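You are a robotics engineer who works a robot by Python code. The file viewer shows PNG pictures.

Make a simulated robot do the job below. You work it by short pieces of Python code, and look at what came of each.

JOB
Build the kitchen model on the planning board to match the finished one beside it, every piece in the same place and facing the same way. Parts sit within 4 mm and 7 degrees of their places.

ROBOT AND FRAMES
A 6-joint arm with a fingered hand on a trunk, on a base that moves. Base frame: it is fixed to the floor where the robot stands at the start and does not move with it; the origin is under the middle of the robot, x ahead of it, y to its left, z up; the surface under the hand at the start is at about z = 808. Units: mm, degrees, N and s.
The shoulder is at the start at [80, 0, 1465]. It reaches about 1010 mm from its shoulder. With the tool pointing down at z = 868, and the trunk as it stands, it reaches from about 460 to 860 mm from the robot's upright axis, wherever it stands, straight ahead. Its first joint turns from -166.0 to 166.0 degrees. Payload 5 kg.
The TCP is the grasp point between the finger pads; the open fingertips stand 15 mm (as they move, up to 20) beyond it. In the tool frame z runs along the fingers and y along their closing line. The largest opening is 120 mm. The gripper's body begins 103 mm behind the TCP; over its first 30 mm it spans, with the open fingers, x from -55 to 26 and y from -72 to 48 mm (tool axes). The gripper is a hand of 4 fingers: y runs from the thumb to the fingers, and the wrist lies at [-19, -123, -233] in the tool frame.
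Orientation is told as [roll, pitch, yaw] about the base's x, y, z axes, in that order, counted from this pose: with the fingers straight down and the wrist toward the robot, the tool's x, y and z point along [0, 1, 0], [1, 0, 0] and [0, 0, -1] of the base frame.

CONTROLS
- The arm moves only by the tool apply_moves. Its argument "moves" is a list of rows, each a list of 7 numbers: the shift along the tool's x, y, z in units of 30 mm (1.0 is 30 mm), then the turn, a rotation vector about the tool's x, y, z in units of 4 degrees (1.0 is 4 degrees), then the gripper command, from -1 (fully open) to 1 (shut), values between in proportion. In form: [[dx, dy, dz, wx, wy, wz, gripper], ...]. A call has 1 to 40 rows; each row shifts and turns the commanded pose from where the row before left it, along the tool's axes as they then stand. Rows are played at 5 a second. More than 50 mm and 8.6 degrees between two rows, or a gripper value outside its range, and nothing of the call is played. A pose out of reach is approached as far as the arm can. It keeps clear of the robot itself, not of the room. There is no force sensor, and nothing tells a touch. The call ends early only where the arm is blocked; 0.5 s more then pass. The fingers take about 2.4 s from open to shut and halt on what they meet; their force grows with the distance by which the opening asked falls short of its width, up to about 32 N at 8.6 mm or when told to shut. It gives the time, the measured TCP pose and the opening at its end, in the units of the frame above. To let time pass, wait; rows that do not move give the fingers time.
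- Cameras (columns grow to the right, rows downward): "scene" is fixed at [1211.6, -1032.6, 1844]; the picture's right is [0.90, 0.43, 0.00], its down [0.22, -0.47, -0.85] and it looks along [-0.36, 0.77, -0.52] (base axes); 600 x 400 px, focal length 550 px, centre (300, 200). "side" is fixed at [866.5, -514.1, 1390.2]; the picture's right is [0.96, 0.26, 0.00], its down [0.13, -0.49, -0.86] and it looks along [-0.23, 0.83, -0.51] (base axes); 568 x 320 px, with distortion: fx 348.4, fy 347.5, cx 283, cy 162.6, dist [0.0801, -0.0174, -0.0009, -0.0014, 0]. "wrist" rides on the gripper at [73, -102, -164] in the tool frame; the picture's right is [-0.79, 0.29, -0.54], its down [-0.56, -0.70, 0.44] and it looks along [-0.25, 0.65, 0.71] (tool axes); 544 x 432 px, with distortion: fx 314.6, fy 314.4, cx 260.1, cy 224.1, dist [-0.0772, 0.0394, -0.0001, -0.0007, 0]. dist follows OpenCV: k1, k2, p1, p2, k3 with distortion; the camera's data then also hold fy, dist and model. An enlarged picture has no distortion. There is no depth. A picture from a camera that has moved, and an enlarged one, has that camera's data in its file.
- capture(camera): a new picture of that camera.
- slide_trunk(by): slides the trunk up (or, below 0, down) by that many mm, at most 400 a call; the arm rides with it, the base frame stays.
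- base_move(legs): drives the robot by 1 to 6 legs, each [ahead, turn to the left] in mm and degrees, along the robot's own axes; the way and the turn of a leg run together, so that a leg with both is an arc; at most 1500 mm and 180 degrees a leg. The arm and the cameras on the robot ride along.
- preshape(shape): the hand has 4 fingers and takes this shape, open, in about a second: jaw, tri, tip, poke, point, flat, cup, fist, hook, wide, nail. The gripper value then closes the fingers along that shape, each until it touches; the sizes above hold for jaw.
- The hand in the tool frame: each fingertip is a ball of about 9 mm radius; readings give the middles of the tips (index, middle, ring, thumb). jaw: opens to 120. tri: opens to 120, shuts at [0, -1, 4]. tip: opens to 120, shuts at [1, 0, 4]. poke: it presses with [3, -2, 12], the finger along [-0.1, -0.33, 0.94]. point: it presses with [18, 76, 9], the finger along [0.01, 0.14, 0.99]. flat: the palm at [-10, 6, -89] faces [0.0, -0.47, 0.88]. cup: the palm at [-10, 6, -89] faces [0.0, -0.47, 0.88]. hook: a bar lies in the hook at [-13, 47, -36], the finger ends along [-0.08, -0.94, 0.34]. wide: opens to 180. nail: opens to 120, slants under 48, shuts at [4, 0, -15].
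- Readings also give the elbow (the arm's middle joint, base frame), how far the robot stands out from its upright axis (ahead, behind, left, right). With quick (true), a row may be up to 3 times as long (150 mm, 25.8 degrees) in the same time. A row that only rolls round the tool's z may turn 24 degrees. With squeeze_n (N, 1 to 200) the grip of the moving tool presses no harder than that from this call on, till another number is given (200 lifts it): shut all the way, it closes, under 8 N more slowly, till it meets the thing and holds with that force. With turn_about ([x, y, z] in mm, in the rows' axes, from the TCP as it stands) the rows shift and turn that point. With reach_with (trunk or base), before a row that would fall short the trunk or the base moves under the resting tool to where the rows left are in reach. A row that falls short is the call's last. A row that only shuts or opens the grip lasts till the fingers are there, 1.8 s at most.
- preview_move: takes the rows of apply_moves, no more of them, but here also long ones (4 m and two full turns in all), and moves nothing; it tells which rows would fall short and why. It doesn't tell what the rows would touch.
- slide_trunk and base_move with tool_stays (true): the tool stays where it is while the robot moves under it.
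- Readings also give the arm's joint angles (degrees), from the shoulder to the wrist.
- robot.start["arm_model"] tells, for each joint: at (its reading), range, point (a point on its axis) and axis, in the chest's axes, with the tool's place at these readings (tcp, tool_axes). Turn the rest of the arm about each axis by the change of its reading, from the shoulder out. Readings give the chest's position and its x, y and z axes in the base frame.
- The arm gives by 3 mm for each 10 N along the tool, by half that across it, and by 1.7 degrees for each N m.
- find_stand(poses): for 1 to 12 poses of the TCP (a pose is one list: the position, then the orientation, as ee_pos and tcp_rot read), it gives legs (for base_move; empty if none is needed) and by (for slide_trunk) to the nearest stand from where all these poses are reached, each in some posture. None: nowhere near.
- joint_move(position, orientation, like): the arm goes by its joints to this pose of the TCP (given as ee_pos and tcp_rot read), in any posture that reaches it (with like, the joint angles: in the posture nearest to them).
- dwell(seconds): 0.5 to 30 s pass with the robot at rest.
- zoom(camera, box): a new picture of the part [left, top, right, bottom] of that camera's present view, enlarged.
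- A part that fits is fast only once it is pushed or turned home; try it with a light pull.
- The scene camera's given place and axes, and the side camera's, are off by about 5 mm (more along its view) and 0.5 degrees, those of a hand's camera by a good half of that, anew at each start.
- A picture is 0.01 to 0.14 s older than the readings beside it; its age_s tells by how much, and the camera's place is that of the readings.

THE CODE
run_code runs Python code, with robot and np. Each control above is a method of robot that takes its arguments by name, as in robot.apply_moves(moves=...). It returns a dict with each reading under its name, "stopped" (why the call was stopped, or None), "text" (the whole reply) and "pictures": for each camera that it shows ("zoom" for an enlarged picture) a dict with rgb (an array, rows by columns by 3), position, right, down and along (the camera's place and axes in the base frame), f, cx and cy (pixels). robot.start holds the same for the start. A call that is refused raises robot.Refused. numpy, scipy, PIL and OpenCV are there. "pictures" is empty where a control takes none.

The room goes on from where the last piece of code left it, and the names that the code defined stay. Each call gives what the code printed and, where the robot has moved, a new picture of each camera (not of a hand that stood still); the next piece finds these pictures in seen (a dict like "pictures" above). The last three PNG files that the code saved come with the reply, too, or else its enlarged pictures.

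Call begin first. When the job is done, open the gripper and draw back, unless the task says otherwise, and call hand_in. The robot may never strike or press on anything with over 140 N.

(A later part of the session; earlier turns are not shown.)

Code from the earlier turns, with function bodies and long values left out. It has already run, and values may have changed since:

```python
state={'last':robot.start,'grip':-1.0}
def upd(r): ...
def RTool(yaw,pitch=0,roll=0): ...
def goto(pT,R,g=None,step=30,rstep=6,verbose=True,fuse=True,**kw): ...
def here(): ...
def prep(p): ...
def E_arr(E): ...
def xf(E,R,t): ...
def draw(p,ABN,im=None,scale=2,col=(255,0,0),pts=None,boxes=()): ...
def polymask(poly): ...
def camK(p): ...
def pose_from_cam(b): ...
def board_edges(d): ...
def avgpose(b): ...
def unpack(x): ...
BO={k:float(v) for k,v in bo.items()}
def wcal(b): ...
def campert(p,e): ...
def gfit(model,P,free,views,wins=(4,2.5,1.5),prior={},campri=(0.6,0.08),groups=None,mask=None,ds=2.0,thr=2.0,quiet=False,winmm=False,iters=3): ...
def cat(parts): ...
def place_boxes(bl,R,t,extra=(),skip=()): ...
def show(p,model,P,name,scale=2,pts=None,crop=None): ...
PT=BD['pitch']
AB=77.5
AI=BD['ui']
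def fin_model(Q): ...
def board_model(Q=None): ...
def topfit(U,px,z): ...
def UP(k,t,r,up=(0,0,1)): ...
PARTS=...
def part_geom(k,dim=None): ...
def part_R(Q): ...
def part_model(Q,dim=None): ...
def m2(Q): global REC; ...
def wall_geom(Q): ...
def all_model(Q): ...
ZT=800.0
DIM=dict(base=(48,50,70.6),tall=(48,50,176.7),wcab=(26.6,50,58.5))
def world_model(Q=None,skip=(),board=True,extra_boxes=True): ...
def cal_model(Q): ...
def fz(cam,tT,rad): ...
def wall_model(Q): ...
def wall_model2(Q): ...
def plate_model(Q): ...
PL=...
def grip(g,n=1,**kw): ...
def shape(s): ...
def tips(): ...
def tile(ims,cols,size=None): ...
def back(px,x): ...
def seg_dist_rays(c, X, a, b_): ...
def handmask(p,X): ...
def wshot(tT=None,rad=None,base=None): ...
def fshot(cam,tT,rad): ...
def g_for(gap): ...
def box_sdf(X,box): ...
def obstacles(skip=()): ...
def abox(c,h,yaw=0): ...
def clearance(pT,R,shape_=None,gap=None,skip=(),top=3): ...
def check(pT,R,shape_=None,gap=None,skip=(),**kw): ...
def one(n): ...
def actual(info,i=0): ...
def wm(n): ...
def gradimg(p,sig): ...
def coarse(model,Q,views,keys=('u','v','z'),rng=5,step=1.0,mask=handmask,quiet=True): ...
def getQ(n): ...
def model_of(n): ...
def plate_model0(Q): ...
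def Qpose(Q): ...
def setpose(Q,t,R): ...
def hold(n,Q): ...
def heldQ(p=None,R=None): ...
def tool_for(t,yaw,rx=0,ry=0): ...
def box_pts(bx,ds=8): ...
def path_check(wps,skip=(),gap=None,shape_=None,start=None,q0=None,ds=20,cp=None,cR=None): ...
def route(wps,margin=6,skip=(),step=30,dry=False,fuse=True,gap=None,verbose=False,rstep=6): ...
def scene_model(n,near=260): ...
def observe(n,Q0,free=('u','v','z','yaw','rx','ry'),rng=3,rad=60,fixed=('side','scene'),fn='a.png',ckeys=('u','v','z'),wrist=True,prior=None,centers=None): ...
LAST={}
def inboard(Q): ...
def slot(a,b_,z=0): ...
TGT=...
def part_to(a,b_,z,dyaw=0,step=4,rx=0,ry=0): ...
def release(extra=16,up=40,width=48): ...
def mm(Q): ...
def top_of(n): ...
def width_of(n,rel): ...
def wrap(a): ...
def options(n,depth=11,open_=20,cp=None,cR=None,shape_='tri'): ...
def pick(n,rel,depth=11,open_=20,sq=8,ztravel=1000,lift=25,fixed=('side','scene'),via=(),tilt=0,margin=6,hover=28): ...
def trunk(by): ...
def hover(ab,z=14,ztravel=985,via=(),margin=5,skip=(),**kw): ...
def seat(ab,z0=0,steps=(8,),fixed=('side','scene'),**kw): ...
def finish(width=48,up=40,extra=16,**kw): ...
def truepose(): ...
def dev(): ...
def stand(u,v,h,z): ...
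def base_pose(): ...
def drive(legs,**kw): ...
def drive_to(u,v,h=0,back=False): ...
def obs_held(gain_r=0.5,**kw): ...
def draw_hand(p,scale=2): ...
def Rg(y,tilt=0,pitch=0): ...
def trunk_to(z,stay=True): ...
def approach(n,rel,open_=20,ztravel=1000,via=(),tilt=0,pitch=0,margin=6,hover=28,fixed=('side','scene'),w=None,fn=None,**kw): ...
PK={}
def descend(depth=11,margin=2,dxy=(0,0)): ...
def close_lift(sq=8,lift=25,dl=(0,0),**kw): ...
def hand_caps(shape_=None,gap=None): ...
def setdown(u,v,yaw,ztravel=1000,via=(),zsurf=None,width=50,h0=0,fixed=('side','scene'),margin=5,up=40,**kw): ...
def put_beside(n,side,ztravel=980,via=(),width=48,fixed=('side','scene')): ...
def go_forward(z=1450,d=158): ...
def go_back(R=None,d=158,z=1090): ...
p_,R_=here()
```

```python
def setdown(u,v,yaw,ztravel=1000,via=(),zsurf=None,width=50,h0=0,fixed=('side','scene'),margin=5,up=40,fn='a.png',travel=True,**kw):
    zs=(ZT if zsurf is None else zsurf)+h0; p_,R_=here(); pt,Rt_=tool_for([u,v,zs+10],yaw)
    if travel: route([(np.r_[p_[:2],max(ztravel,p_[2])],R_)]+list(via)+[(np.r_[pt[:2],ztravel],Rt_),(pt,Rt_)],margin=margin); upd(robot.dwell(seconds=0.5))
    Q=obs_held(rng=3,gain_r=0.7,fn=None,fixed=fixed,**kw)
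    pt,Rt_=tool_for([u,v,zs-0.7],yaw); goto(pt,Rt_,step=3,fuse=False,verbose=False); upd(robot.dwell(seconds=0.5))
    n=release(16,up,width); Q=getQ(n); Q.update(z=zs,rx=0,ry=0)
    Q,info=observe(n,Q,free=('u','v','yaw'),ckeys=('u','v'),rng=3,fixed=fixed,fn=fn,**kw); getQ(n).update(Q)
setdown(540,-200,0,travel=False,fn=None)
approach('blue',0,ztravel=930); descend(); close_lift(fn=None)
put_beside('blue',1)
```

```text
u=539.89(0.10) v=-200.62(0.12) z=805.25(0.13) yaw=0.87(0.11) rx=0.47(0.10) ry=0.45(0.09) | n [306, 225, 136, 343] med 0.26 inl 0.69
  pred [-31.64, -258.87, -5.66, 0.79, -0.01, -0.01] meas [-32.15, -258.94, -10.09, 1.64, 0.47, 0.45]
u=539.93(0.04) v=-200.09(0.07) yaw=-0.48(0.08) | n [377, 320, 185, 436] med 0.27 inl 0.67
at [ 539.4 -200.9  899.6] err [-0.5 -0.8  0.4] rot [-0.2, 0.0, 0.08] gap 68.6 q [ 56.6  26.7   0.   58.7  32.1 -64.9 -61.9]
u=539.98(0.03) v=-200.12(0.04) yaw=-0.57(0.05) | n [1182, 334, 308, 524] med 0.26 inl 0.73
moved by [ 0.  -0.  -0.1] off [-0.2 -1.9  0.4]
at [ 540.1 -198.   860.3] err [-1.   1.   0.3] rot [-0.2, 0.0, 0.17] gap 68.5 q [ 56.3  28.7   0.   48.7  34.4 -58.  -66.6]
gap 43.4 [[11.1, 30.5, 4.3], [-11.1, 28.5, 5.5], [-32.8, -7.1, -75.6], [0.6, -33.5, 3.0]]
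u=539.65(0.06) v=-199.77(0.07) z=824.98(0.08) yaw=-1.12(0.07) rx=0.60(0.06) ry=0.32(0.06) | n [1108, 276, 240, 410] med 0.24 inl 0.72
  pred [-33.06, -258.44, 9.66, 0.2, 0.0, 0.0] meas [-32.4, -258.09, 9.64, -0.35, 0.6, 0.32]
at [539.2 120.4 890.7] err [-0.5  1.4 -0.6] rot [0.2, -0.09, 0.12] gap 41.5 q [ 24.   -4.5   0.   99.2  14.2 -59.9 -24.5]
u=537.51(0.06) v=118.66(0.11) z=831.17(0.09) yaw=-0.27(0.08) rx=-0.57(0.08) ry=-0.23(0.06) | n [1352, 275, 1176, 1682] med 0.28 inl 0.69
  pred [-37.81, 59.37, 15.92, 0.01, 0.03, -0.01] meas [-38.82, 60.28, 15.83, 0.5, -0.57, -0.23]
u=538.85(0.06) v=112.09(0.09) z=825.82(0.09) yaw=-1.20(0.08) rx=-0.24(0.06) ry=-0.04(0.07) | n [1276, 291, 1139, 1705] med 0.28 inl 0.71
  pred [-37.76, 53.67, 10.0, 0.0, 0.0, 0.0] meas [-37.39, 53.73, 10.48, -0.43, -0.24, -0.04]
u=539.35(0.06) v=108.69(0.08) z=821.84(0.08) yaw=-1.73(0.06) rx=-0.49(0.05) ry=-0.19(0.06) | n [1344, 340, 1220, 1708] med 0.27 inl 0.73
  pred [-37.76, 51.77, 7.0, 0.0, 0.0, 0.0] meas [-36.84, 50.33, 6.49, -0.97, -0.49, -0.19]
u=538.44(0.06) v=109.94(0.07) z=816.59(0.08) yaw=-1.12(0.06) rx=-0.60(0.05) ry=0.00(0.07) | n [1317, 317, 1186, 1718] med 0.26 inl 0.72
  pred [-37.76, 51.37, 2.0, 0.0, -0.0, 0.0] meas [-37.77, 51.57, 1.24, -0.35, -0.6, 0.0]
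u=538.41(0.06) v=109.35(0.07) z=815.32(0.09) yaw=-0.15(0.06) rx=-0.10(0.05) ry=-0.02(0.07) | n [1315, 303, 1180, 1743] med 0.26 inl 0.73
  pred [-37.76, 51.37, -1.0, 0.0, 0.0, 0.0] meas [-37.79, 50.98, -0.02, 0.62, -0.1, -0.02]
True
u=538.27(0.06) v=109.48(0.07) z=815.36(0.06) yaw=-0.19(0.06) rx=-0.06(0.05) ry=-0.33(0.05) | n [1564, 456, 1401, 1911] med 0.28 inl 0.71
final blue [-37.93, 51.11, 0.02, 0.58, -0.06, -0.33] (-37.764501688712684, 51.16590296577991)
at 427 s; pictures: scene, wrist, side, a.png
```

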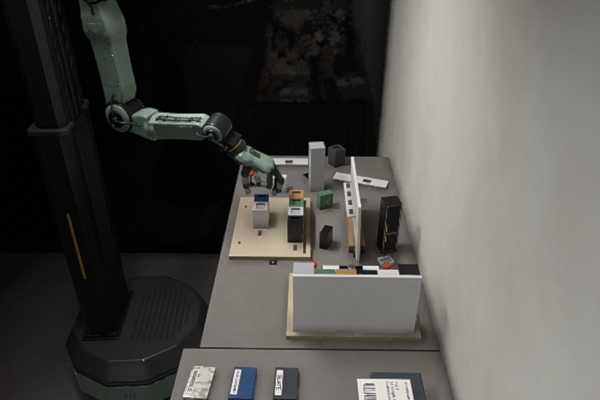

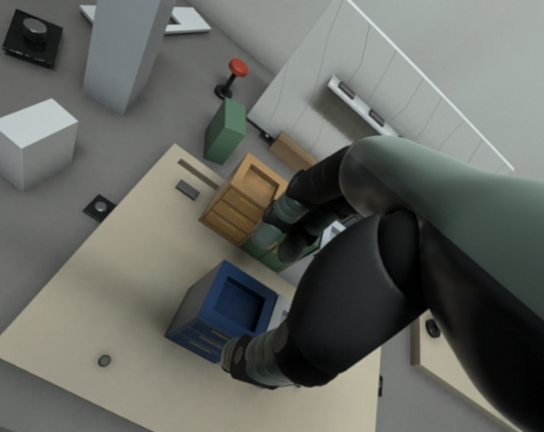

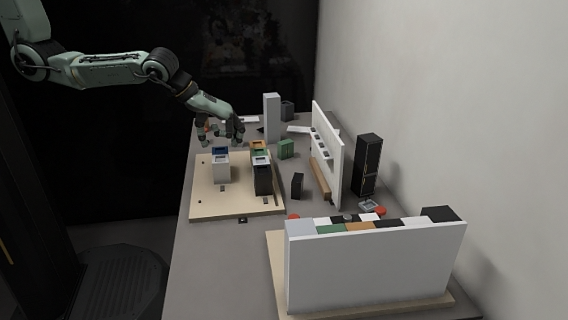

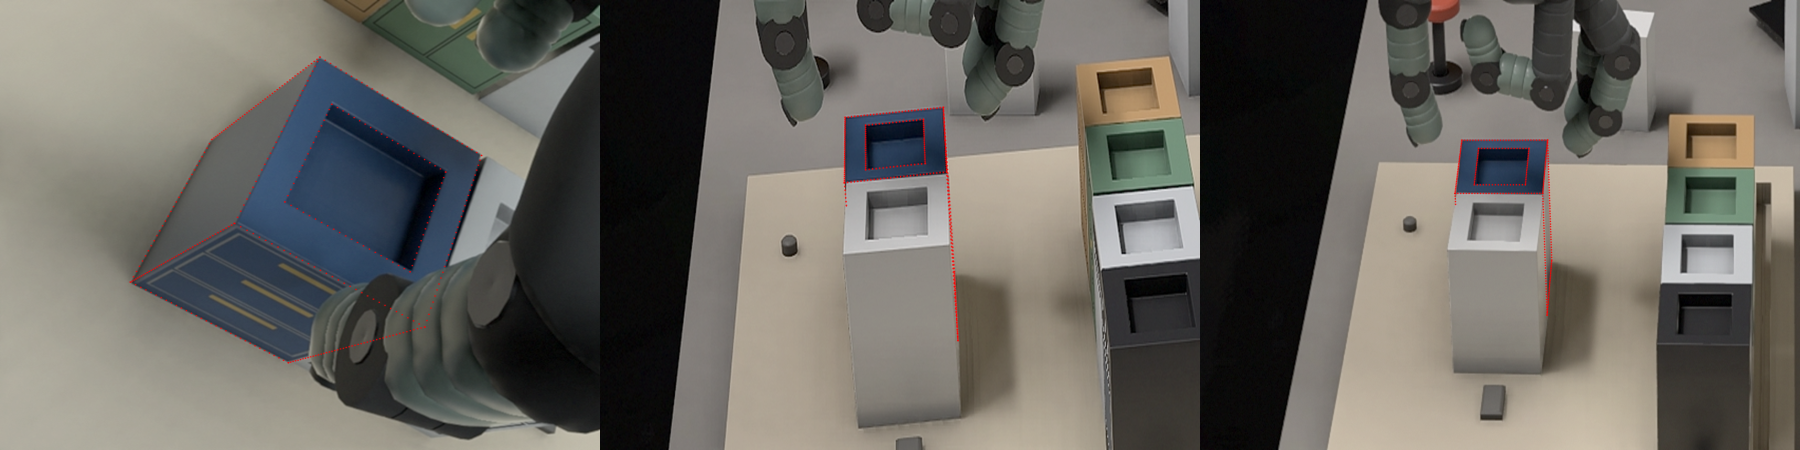

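```python
def go_forward(z=1450,ub=213):
    c,h=base_pose(); p_,R_=here(); route([(np.r_[p_[:2],max(p_[2],990)],R_),([c[0]+585,230,1060],RTool(0))])
    drive([[ub-c[0],0]]); route([([900,230,1060],RTool(10))]); trunk_to(z)
def go_back(R=None,ub=30,z=1090):
    p_,R_=here(); R=R_ if R is None else R
    route([([880,230,z],R)]); trunk_to(1545); route([([800,230,z],R)]); drive([[ub-base_pose()[0][0],0]])
go_forward(1480)
options('dgrey')
approach('dgrey',90,ztravel=980,via=[([880,450,1030],RTool(-20))],fn='a.png')
```

```text
at [ 596.3  230.3 1059.4] err [ 2.7  0.3 -0.6] rot [-0.1, 0.0, -0.1] gap 65.9 q [  5.3   5.3   0.  117.5   1.4 -85.8  -2.2]
base [ 214.3  233.8 1544.6] 2.8 [95.5, 301.6, 27.6] tcp [ 798.9  238.9 1060.1]
at [ 900.2  229.4 1060.6] err [ 0.2 -0.6  0.6] rot [0.12, -0.08, 0.1] gap 65.9 q [  8.5  19.4   0.   97.9   9.5 -81.4 -14.2]
chest [94.5, 302.4, 1483.5] tcp [ 900.9  230.  1061.4] [8.5, 22.9, 0.0, 103.3, 9.4, -90.1, -12.7]
dgrey rel 90 yaw -59 [-37.1  29.2   0.   58.2 -36.5 -93.4  98.7] 0.0 up 0.0 -108.0 [(54.4, 'counter', 6), (86.7, 'hob', 6), (92.5, 'itop', 0)]
dgrey rel 180 yaw 31 [-21.5  11.7   0.   84.8   4.6 -59.8  -7.6] 0.0 up 0.0 -78.0 [(60.0, 'hob', 0), (75.0, 'counter', 0), (80.2, 'itop', 0)]
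dgrey rel -90 yaw 121 [ -13.5   41.4    0.    36.1   35.6  -88.6 -109. ] 0.0 up 0.0 -106.0 [(60.9, 'counter', 0), (70.9, 'tgrey', 21), (72.6, 'room', 19)]
at [809.2 509.7 898.1] err [-1.6  1.7 -1.1] rot [0.12, 0.19, -0.18] gap 71.6 q [-37.3  28.5   0.   65.9 -36.8 -99.1  94.8]
u=810.86(0.05) v=506.94(0.10) yaw=-149.65(0.08) | n [310, 309, 695, 657] med 0.30 inl 0.74
moved by [ 0.1 -1.  -0.5] off [-1.6  0.8  0.7]
at 442 s; pictures: scene, wrist, side, a.png
```

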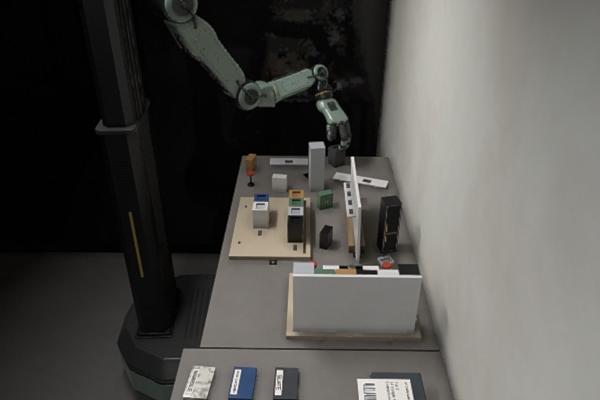

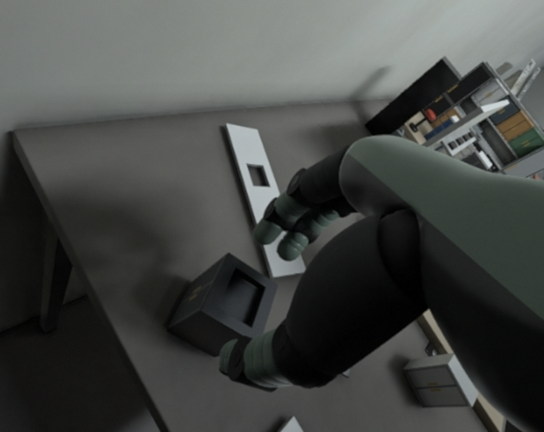

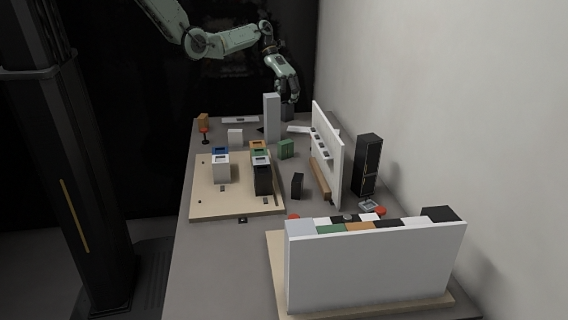

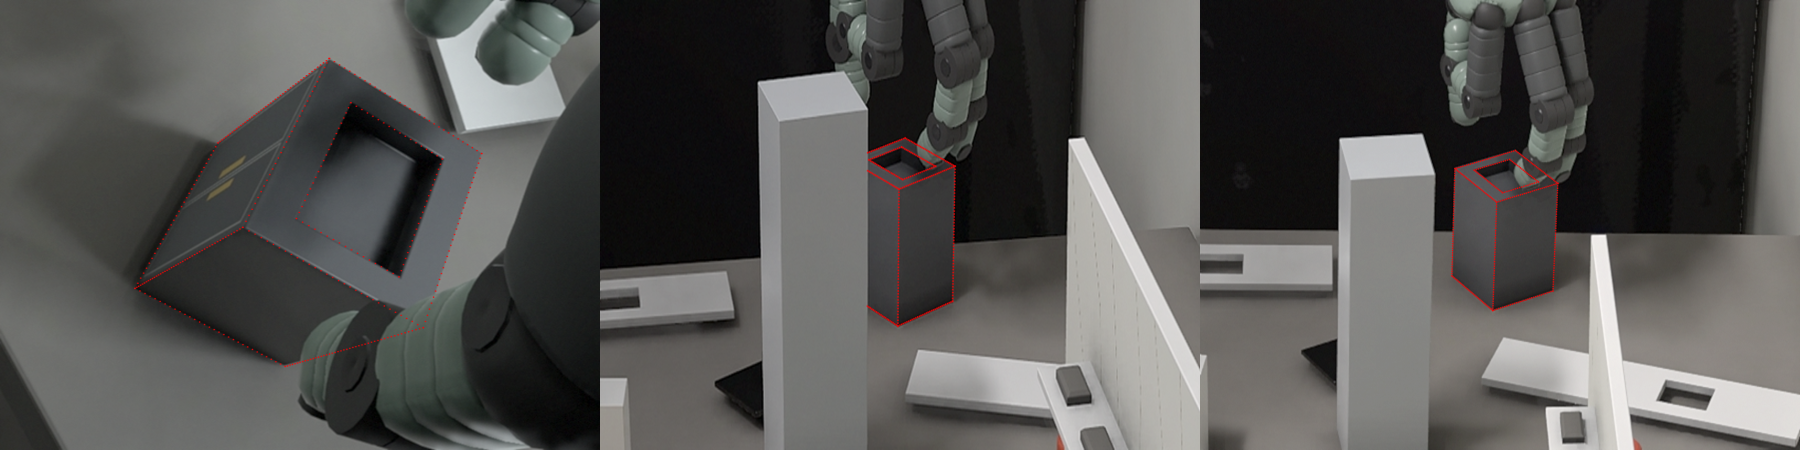

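```python
descend(); close_lift(fn=None)
p_,R_=here(); Rn=tool_for([0,0,0],-85)[1]
route([(p_+[0,0,70],R_),([880,450,1040],Rn),([880,430,1090],Rn)])
go_back(Rn)
setdown(540,-200,-70,ztravel=980,via=[([580,0,1030],Rn)],fn='b.png')
approach('dgrey',0,ztravel=930); descend(); close_lift(fn=None)
put_beside('dgrey',-1)
```

```text
at [811.9 505.2 859.4] err [-0.4 -0.3 -0.4] rot [-0.01, 0.22, -0.15] gap 71.6 q [-36.7  29.3   0.   57.9 -36.4 -93.3  99.1]
gap 43.2 [[11.2, 28.9, 5.8], [-10.0, 29.9, 5.2], [-33.2, -6.2, -77.0], [-0.4, -34.9, 4.8]]
u=810.32(0.09) v=507.93(0.40) z=824.71(0.18) yaw=-149.49(0.09) rx=-0.32(0.09) ry=-0.26(0.08) | n [246, 195, 573, 539] med 0.33 inl 0.65
  pred [228.38, 453.69, 9.66, -148.88, 0.0, 0.0] meas [228.74, 453.17, 9.37, -148.72, -0.32, -0.26]
at [ 880.   430.4 1089.4] err [-0.   0.4 -0.6] rot [0.36, -0.15, 0.07] gap 43.5 q [-16.3  25.    0.  105.3  -8.3 -93.5  11.2]
at [ 880.8  227.6 1091.5] err [ 0.8 -2.4  1.5] rot [-0.09, 0.41, 0.16] gap 43.5 q [  7.7  22.5   0.  110.    6.1 -95.9  -7.2]
chest [94.1, 302.4, 1540.7] tcp [ 881.4  228.5 1091.8] [7.7, 18.1, 0.0, 105.7, 6.1, -87.0, -8.2]
at [ 800.1  230.5 1089. ] err [ 0.1  0.5 -1. ] rot [0.24, 0.04, 0.07] gap 43.2 q [  8.5   7.9   0.  120.1   6.8 -91.3  -8. ]
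base [  24.1  225.1 1539.8] 2.8 [-70.4, 209.7, 27.6] tcp [ 609.8  222.4 1089.8]
at [ 543.2 -200.9  869.1] err [ 0.7 -2.1 -1. ] rot [0.09, 0.16, 0.27] gap 43.2 q [ 59.   37.1   0.   35.8  39.4 -68.4 -89.7]
u=540.10(0.07) v=-201.47(0.08) z=807.10(0.07) yaw=-70.11(0.06) rx=-0.28(0.07) ry=-0.42(0.06) | n [1296, 258, 291, 450] med 0.28 inl 0.68
  pred [-31.93, -258.71, -5.54, -69.18, -0.02, 0.03] meas [-31.93, -259.78, -8.25, -69.34, -0.28, -0.42]
u=538.88(0.02) v=-200.79(0.04) yaw=-69.31(0.04) | n [1510, 297, 461, 610] med 0.28 inl 0.71
at [ 538.7 -200.6  898.8] err [-0.2  0.2 -0.4] rot [-0.09, -0.04, -0.09] gap 68.2 q [ 43.5  16.1   0.   75.6 -19.6 -59.6  33.8]
u=538.88(0.03) v=-200.75(0.07) yaw=-69.20(0.06) | n [359, 261, 368, 508] med 0.29 inl 0.70
moved by [0.  0.  0.1] off [-0.2 -0.4  0.4]
at [ 540.3 -201.9  859.7] err [ 1.  -0.4 -0.3] rot [-0.06, -0.13, -0.2] gap 68.2 q [ 43.6  17.2   0.   67.5 -21.1 -53.   36.6]
gap 41.5 [[10.9, 29.0, 5.2], [-10.5, 28.6, 5.0], [-33.1, -6.8, -75.1], [-0.6, -32.8, 4.6]]
u=538.68(0.04) v=-199.70(0.10) z=824.16(0.11) yaw=-69.25(0.06) rx=0.08(0.06) ry=0.46(0.09) | n [314, 227, 295, 458] med 0.24 inl 0.71
  pred [-33.52, -258.15, 9.66, -68.43, 0.0, 0.0] meas [-33.37, -258.04, 8.81, -68.48, 0.08, 0.46]
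at [538.   -2.4 892. ] err [-0.3 -1.7 -0.2] rot [-0.02, 0.06, 0.02] gap 41.4 q [ 41.5   2.    0.   92.6  24.2 -65.6 -42.4]
u=535.56(0.06) v=-2.61(0.08) z=831.54(0.05) yaw=-0.21(0.07) rx=-1.14(0.07) ry=-0.64(0.06) | n [2015, 513, 863, 1443] med 0.28 inl 0.72
  pred [-37.81, -59.38, 15.98, 0.0, -0.0, 0.01] meas [-39.14, -61.01, 16.2, 0.56, -1.14, -0.64]
u=538.99(0.05) v=5.72(0.13) z=824.49(0.05) yaw=-1.07(0.08) rx=-0.36(0.09) ry=-0.72(0.06) | n [1836, 453, 863, 1427] med 0.28 inl 0.73
  pred [-37.76, -53.67, 10.0, 0.0, -0.0, 0.0] meas [-35.82, -52.63, 9.15, -0.3, -0.36, -0.72]
u=536.55(0.05) v=7.05(0.13) z=822.33(0.05) yaw=-0.83(0.07) rx=-0.23(0.10) ry=-0.30(0.06) | n [1847, 465, 900, 1425] med 0.27 inl 0.73
  pred [-37.76, -51.77, 7.0, 0.0, 0.0, 0.0] meas [-38.28, -51.34, 6.99, -0.06, -0.23, -0.3]
u=536.85(0.05) v=6.62(0.13) z=817.30(0.05) yaw=-0.64(0.08) rx=0.61(0.09) ry=-0.19(0.06) | n [1848, 450, 825, 1456] med 0.28 inl 0.71
  pred [-37.76, -51.37, 2.0, 0.0, -0.0, 0.0] meas [-37.97, -51.76, 1.96, 0.13, 0.61, -0.19]
u=536.50(0.05) v=7.25(0.12) z=815.53(0.06) yaw=-0.71(0.09) rx=-0.20(0.09) ry=0.02(0.06) | n [1827, 434, 846, 1489] med 0.30 inl 0.70
  pred [-37.76, -51.37, -1.0, 0.0, -0.0, 0.0] meas [-38.33, -51.14, 0.19, 0.06, -0.2, 0.02]
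True
u=536.52(0.05) v=7.41(0.09) z=815.09(0.05) yaw=-0.56(0.07) rx=-0.64(0.08) ry=-0.24(0.04) | n [1973, 532, 1046, 1705] med 0.30 inl 0.71
final dgrey [-38.32, -50.98, -0.25, 0.21, -0.64, -0.24] (-37.764501688712684, -51.16590296577991)
at 497 s; pictures: scene, wrist, side, b.png, a.png
```

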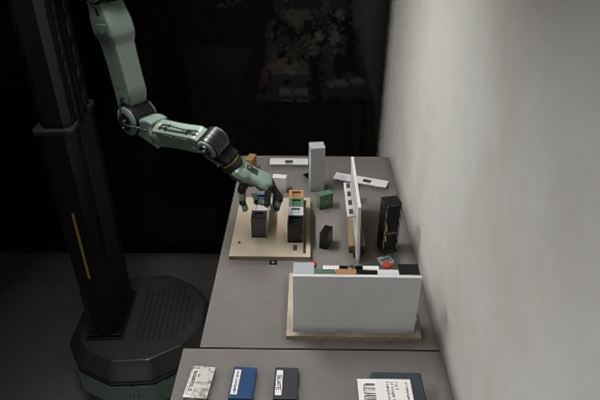

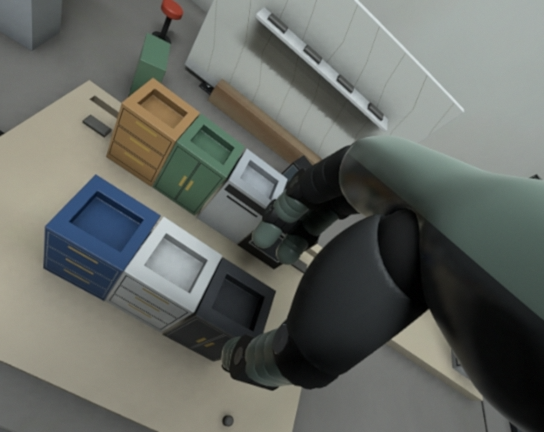

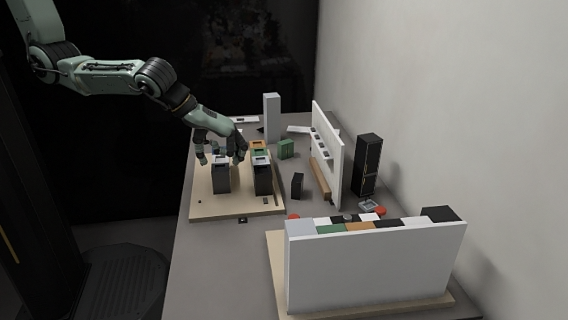

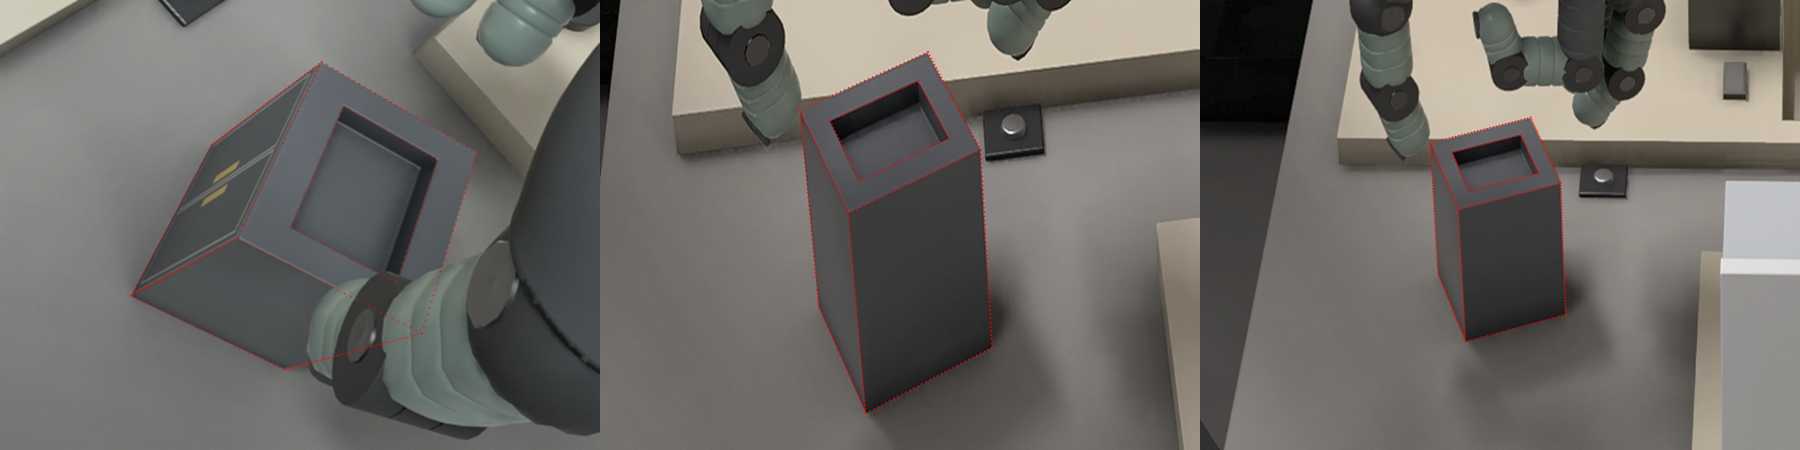

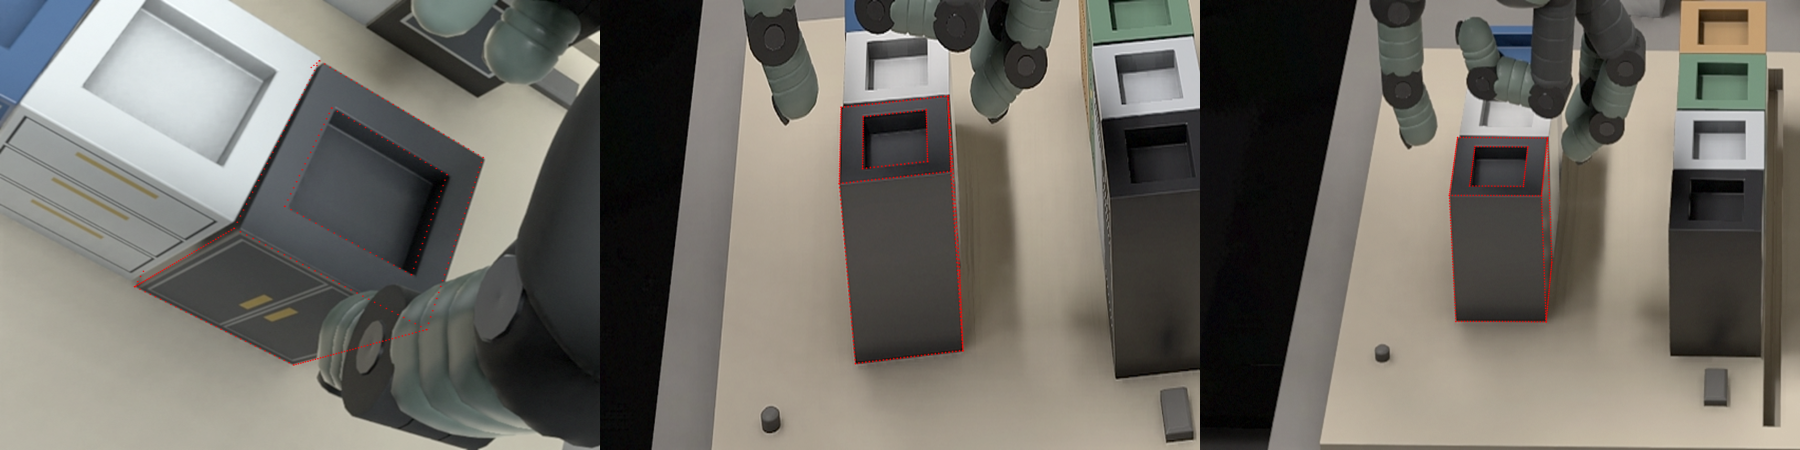

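```python
for n in PL: PL[n].update(t=4.8,d=49.8,rx=0,ry=0)
PL['itop'].update(z=809.6,hd=25.2,hw=31.6,ha=0,hb=0); PL['counter'].update(z=809.6,hd=25.2,hw=31.6,ha=0,hb=PT/2,l=203.0)
PL['itop']['yaw']=89.4
def width_of(n,rel):
    if n in PARTS: d,w,h=DIM[PARTS[n]['k']]
    elif n in PL: d,w=PL[n]['d'],PL[n]['l']
    else: d,w=getQ(n)['d'],getQ(n)['w']
    return d if round(rel/90)%2==0 else w
options('itop',depth=-4)
approach('itop',0,open_=14,ztravel=1000,via=[([560,300,1020],RTool(30))],hover=30,fn='a.png',rad=85)
```

```text
itop rel 0 yaw 89 [-14.1  36.5   0.   26.2  42.5 -58.2 -94.3] 0.0 up 0.0 -80.0 [(53.5, 'tgrey', 19), (66.9, 'hob', 1), (108.7, 'worange', 2)]
itop rel -90 yaw -1 [-31.4  16.4   0.   60.4 -27.3 -48.5  47.9] 0.0 up 0.0 -67.0 [(39.1, 'worange', 1), (48.8, 'hob', 7), (97.8, 'counter', 7)]
at [622.3 512.8 840.3] err [ 1.3 -0.5  0.7] rot [0.1, 0.2, 0.1] gap 65.0 q [-13.9  32.1   0.   39.5  39.5 -65.2 -87.8]
u=621.29(0.09) v=512.99(0.07) yaw=89.27(0.06) | n [282, 231, 1201, 1196] med 0.42 inl 0.59
moved by [ 0.3 -0.3 -0.1] off [0.3 0.4 1.1]
at 506 s; pictures: scene, wrist, side, a.png
```

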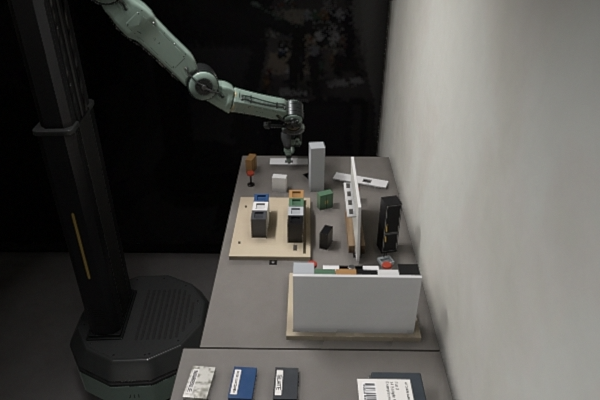

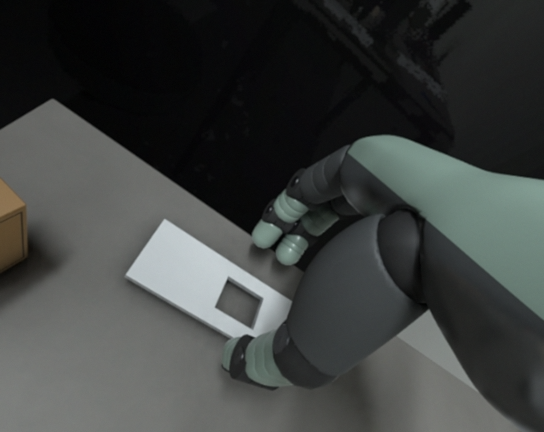

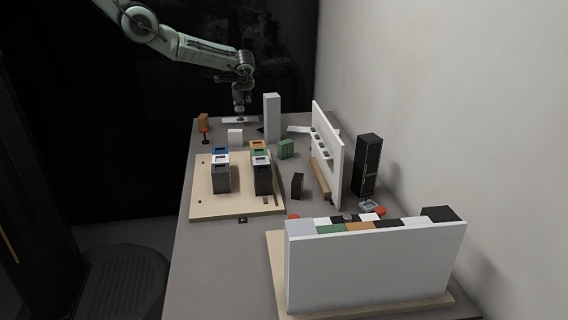

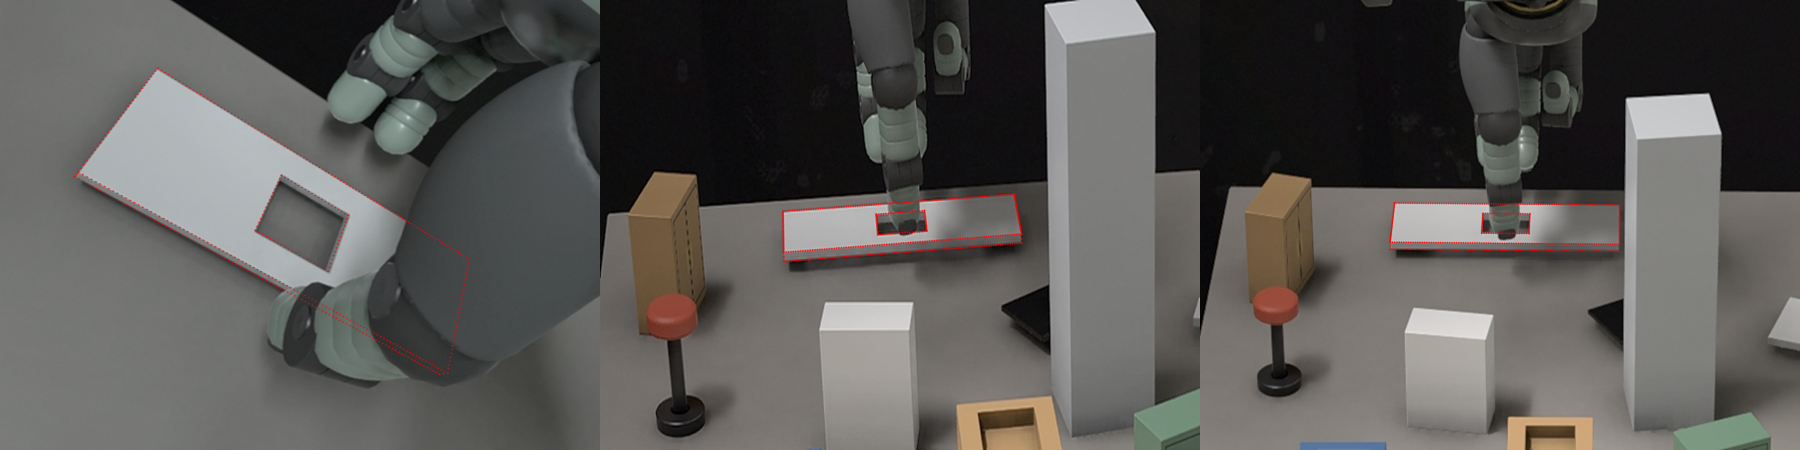

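```python
descend(depth=-3.5,margin=1); upd(robot.dwell(seconds=0.5)); print(tips().tolist())
Q,info=observe('itop',PL['itop'],free=('u','v','yaw'),rng=0,rad=50); print(actual(info)[0],here()[0])
```

```text
at [623.3 513.7 815. ] err [ 2.2 -0.   2.5] rot [0.0, 0.1, 0.03] gap 64.7 q [-14.1  37.5   0.   24.5  42.7 -57.7 -94.7]
[[11.2, 41.2, 5.4], [-10.8, 41.5, 5.4], [-33.1, -8.4, -64.8], [-0.2, -43.2, 3.8]]
u=621.46(0.09) v=512.92(0.08) yaw=89.38(0.07) | n [271, 169, 1128, 1131] med 0.42 inl 0.59
[622.3 514.6 815.7] [621.1 513.8 812.5]
at 508 s; pictures: scene, wrist, side, a.png
```

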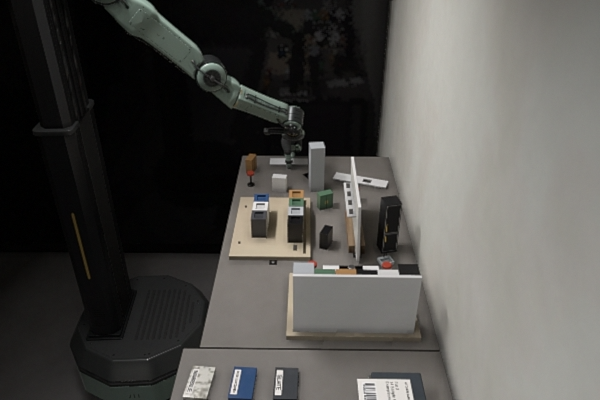

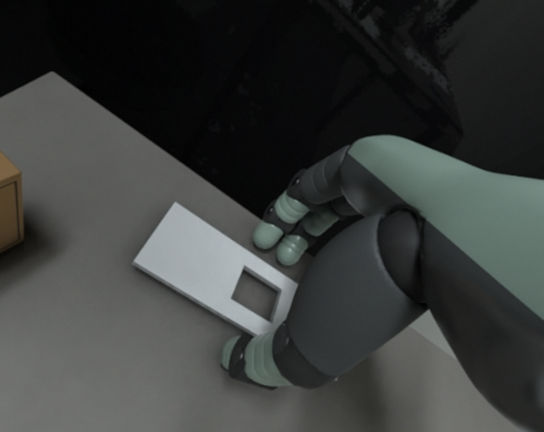

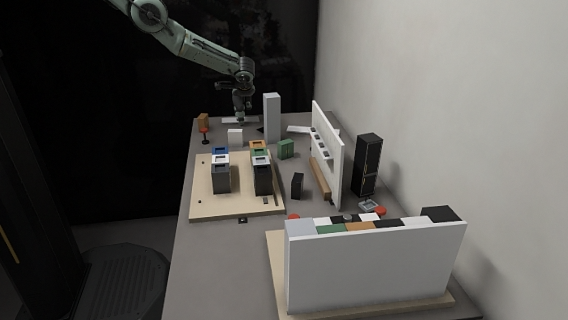

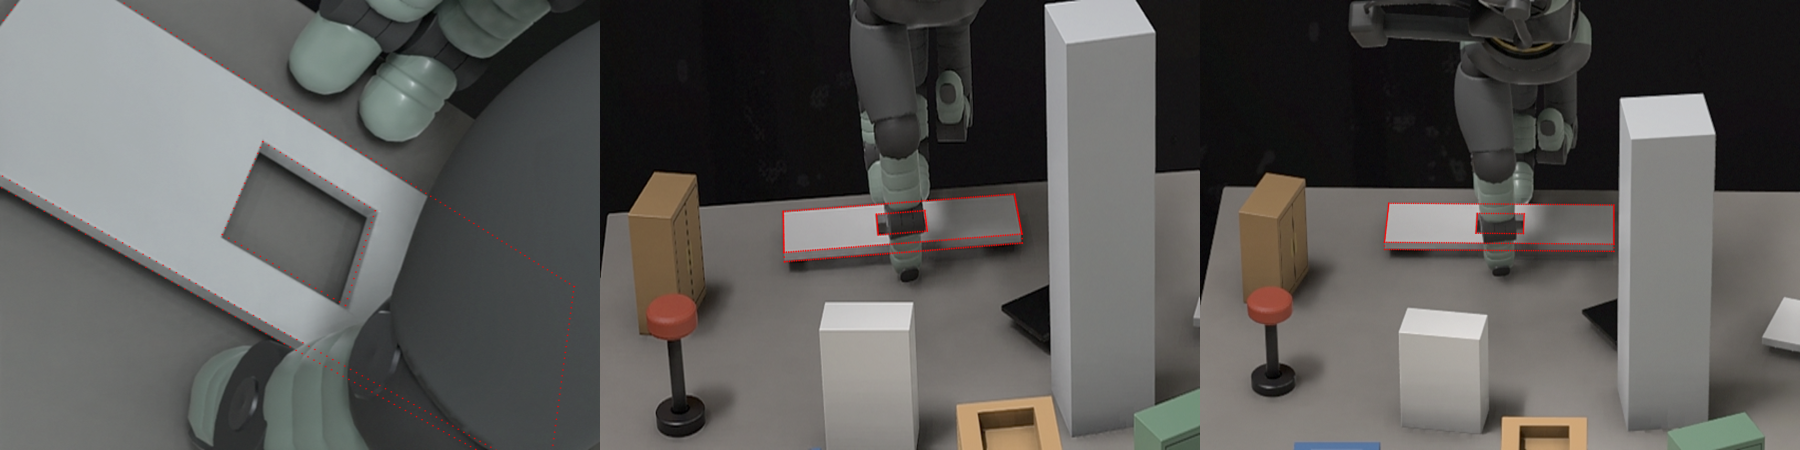

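```python
p_,R_=here(); goto(p_+[0,0,0.3],Rg(PL['itop']['yaw'],0,-1.3),fuse=False); PK['pitch']=-1.3
close_lift(sq=7,lift=14,rad=85)
```

```text
at [622.6 512.6 815.3] err [ 1.5 -1.1  2.5] rot [-0.5, -0.19, 0.13] gap 64.6 q [-13.7  37.3   0.   24.6  43.8 -57.8 -95.7]
gap 40.2 [[11.7, 23.0, 5.1], [-10.8, 23.1, 5.3], [-32.8, -6.8, -75.4], [-1.0, -40.4, 4.4]]
u=618.93(0.08) v=508.08(0.28) z=820.25(0.14) yaw=89.12(0.14) rx=0.60(0.09) ry=0.04(0.09) | n [241, 183, 1145, 1104] med 0.32 inl 0.72
  pred [39.66, 448.02, 8.26, 90.04, -0.0, 0.0] meas [37.36, 450.76, 4.91, 89.89, 0.6, 0.04]
at 512 s; pictures: scene, wrist, side, a.png
```

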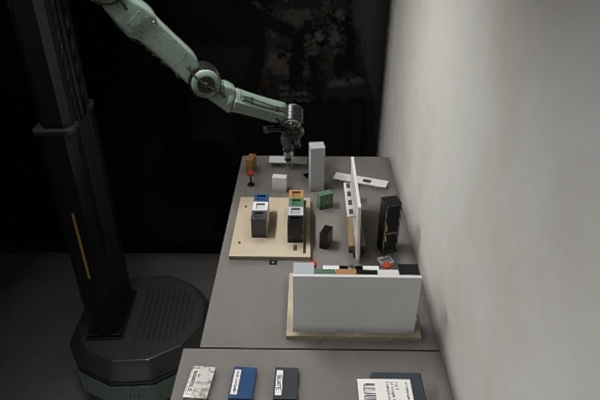

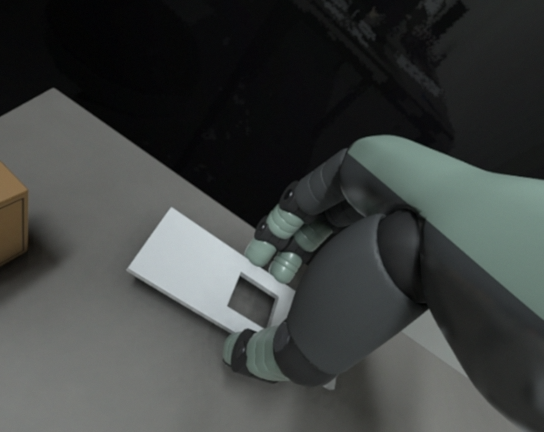

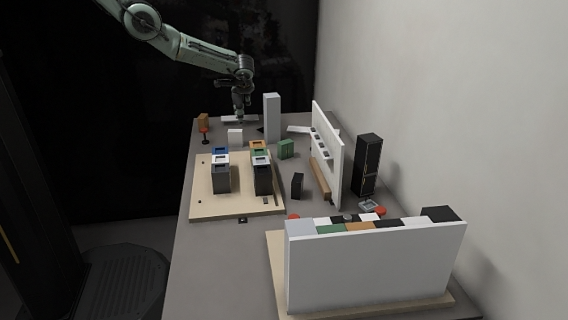

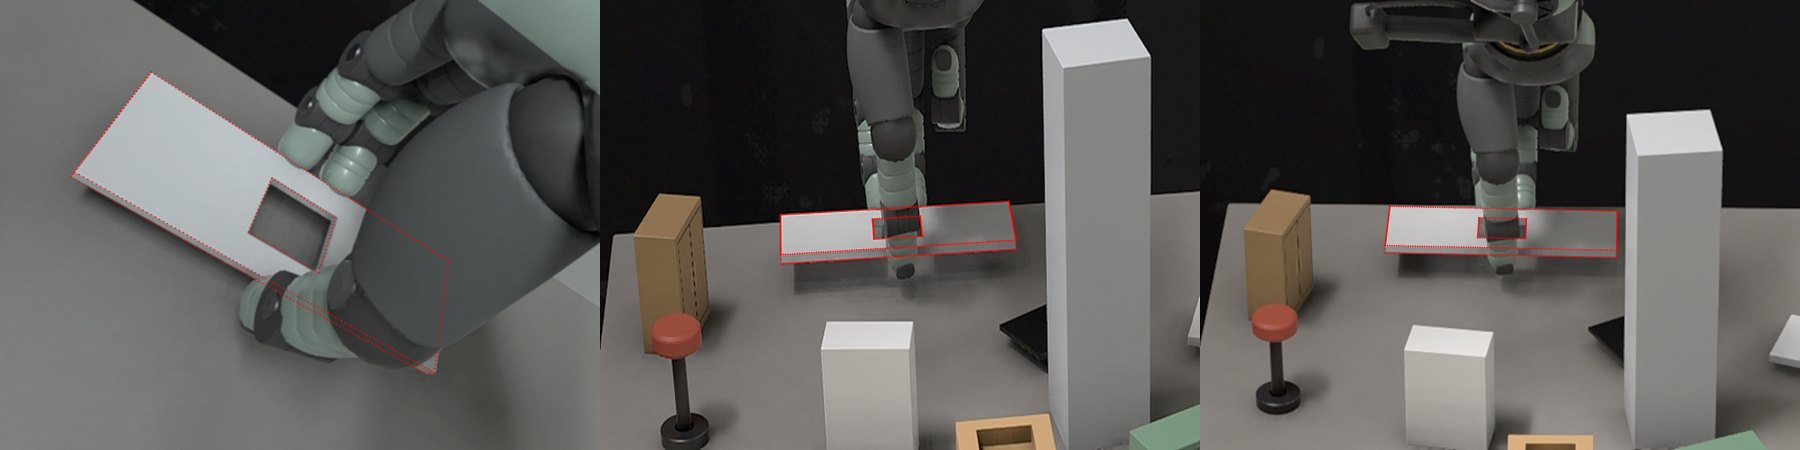

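```python
print(tips().tolist(),state['last']['finger_gap'],actual(LAST['info'])[0])
upd(robot.dwell(seconds=4)); obs_held(gain_r=1,rad=85,fn=None,rng=2); print(tips().tolist(),actual(LAST['info'])[0])
p_,R_=here(); goto(p_+[0,-20,20],R_,fuse=False,verbose=False); goto(p_,R_,fuse=False,verbose=False); upd(robot.dwell(seconds=4))
obs_held(gain_r=1,rad=85,rng=2); print(tips().tolist(),actual(LAST['info'])[0])
```

```text
[[10.7, 23.4, 4.9], [-11.2, 23.6, 4.8], [-34.6, -5.6, -77.9], [0.8, -40.0, 3.6]] 38.8 [619.8 515.  827.6]
u=618.83(0.08) v=508.56(0.29) z=820.03(0.14) yaw=88.27(0.14) rx=-0.21(0.09) ry=-0.24(0.10) | n [244, 186, 1147, 1130] med 0.33 inl 0.69
  pred [37.36, 450.76, 4.91, 89.89, 0.6, 0.04] meas [37.26, 451.24, 4.68, 89.04, -0.21, -0.24]
[[11.8, 23.7, 4.8], [-11.2, 23.6, 4.8], [-34.6, -5.6, -77.9], [1.2, -40.0, 3.6]] [619.9 515.  827.7]
u=618.39(0.08) v=509.11(0.30) z=820.04(0.14) yaw=88.83(0.14) rx=-0.29(0.09) ry=-0.32(0.11) | n [240, 177, 1144, 1138] med 0.34 inl 0.67
  pred [37.26, 451.24, 4.68, 89.04, -0.21, -0.24] meas [36.81, 451.78, 4.7, 89.6, -0.29, -0.32]
[[11.8, 23.7, 4.8], [-11.2, 23.6, 4.8], [-34.6, -5.6, -77.9], [0.2, -40.4, 4.0]] [619.3 515.5 827.8]
at 523 s; pictures: scene, wrist, side, a.png
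```

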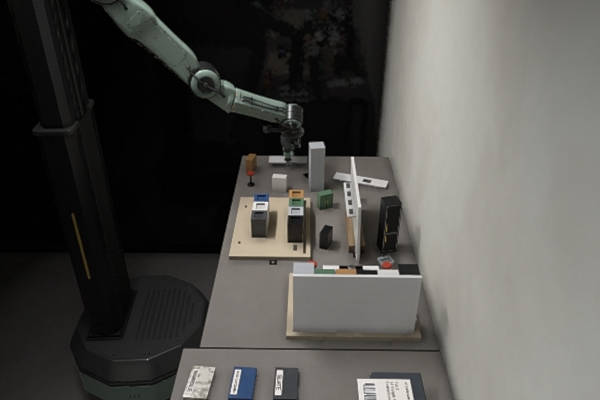

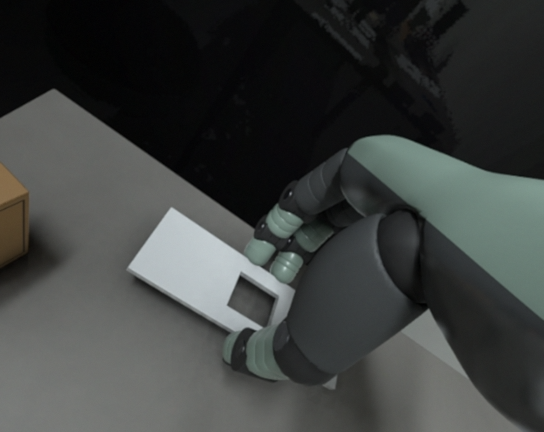

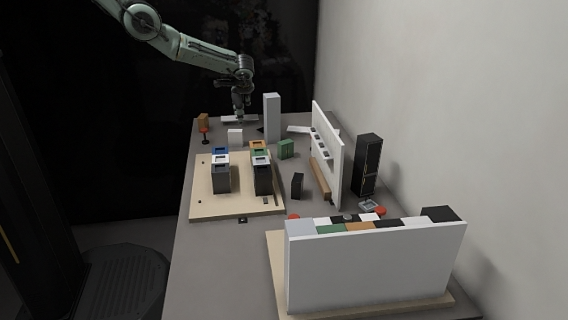

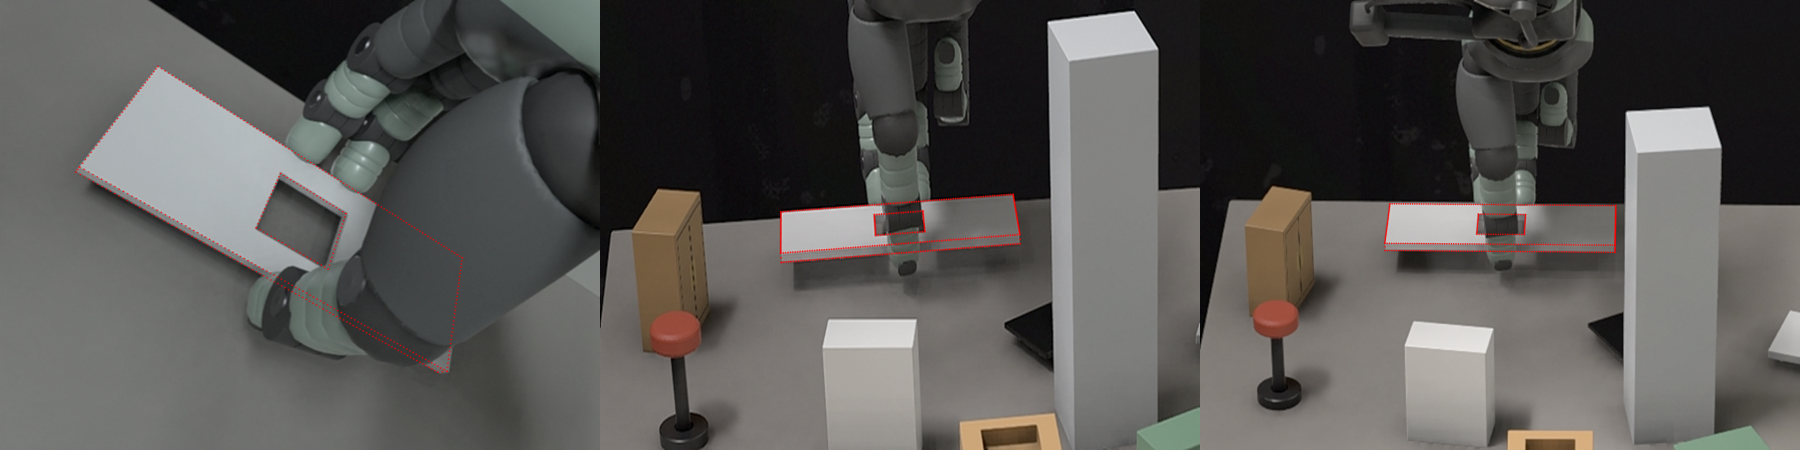

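```python
ZC=76.0; TGT.update(itop=(AI,0),counter=(AB,0))
def refit_parts(names,views,groups,quiet=True,extra=()):
    def m(Q):
        L=[part_model({**PARTS[n],'u':Q[n+'u'],'v':Q[n+'v'],'yaw':Q[n+'y'],'rx':0,'ry':0,'z':Q[n+'z']}) for n in names]+[board_model()]
        return cat([x[0] for x in L]),sum([x[1] for x in L],[])+list(obstacles(tuple(names)+('table','board','room')).values())+list(extra)
    Q={}
    for n in names: Q.update({n+'u':PARTS[n]['u'],n+'v':PARTS[n]['v'],n+'y':PARTS[n]['yaw'],n+'z':BO['z']})
    Q,info=gfit(m,Q,[k for k in Q if k[-1]!='z'],views,wins=(1.6,1,0.7),groups=groups,mask=handmask,winmm=True,ds=2,quiet=quiet,prior={k:1.5 for k in Q})
    for n in names: PARTS[n].update(u=Q[n+'u'],v=Q[n+'v'],yaw=Q[n+'y'],z=BO['z'],rx=0,ry=0); print(n,inboard(PARTS[n])[:4])
    return info
p_,R_=here(); Rn=tool_for([0,0,0],40)[1]
route([(p_+[0,0,120],R_),([560,300,970],Rn),([520,-40,960],tool_for([0,0,0],0)[1])],step=20)
upd(robot.dwell(seconds=0.5)); PL['itop'].update(heldQ())
b=wshot(); V=[b,wshot(slot(20,40,70),130,b),fshot('side',slot(20,0,50),120),fshot('scene',slot(20,0,50),120)]
BASES=['orange','green','dish','oven','blue','white','dgrey']
refit_parts(BASES,V,[0,0,-1,-1]);
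hover(TGT['itop'],z=ZC+16,ztravel=960,rad=85)
```

```text
at [519.2 -40.3 960.1] err [-0.8 -0.3  0.1] rot [-0.29, -0.12, 0.16] gap 40.1 q [ 48.    4.4   0.  101.   26.9 -78.1 -44.8]
orange [77.2, 77.3, 0.0, 0.55]
green [77.67, 26.35, 0.0, -0.24]
dish [77.11, -26.01, 0.0, 0.66]
oven [76.61, -76.77, 0.0, -0.56]
blue [-38.22, 50.86, 0.0, 1.38]
white [-37.51, 0.26, 0.0, -0.68]
dgrey [-38.4, -50.85, 0.0, 0.12]
at [541.6  56.9 914.3] err [-0.9  1.2  0.3] rot [0.01, -0.02, 0.24] gap 40.6 q [ 34.6  -2.1   0.  100.7  21.  -66.7 -34.4]
u=534.76(0.04) v=57.96(0.09) z=908.36(0.07) yaw=-0.77(0.05) rx=0.82(0.06) ry=-0.36(0.14) | n [1718, 934, 1253, 1522] med 0.29 inl 0.70
  pred [-37.88, 0.15, 92.03, 0.03, 0.0, -0.0] meas [-40.75, -0.46, 93.02, 0.0, 0.82, -0.36]
at 536 s; pictures: scene, wrist, side, a.png
```

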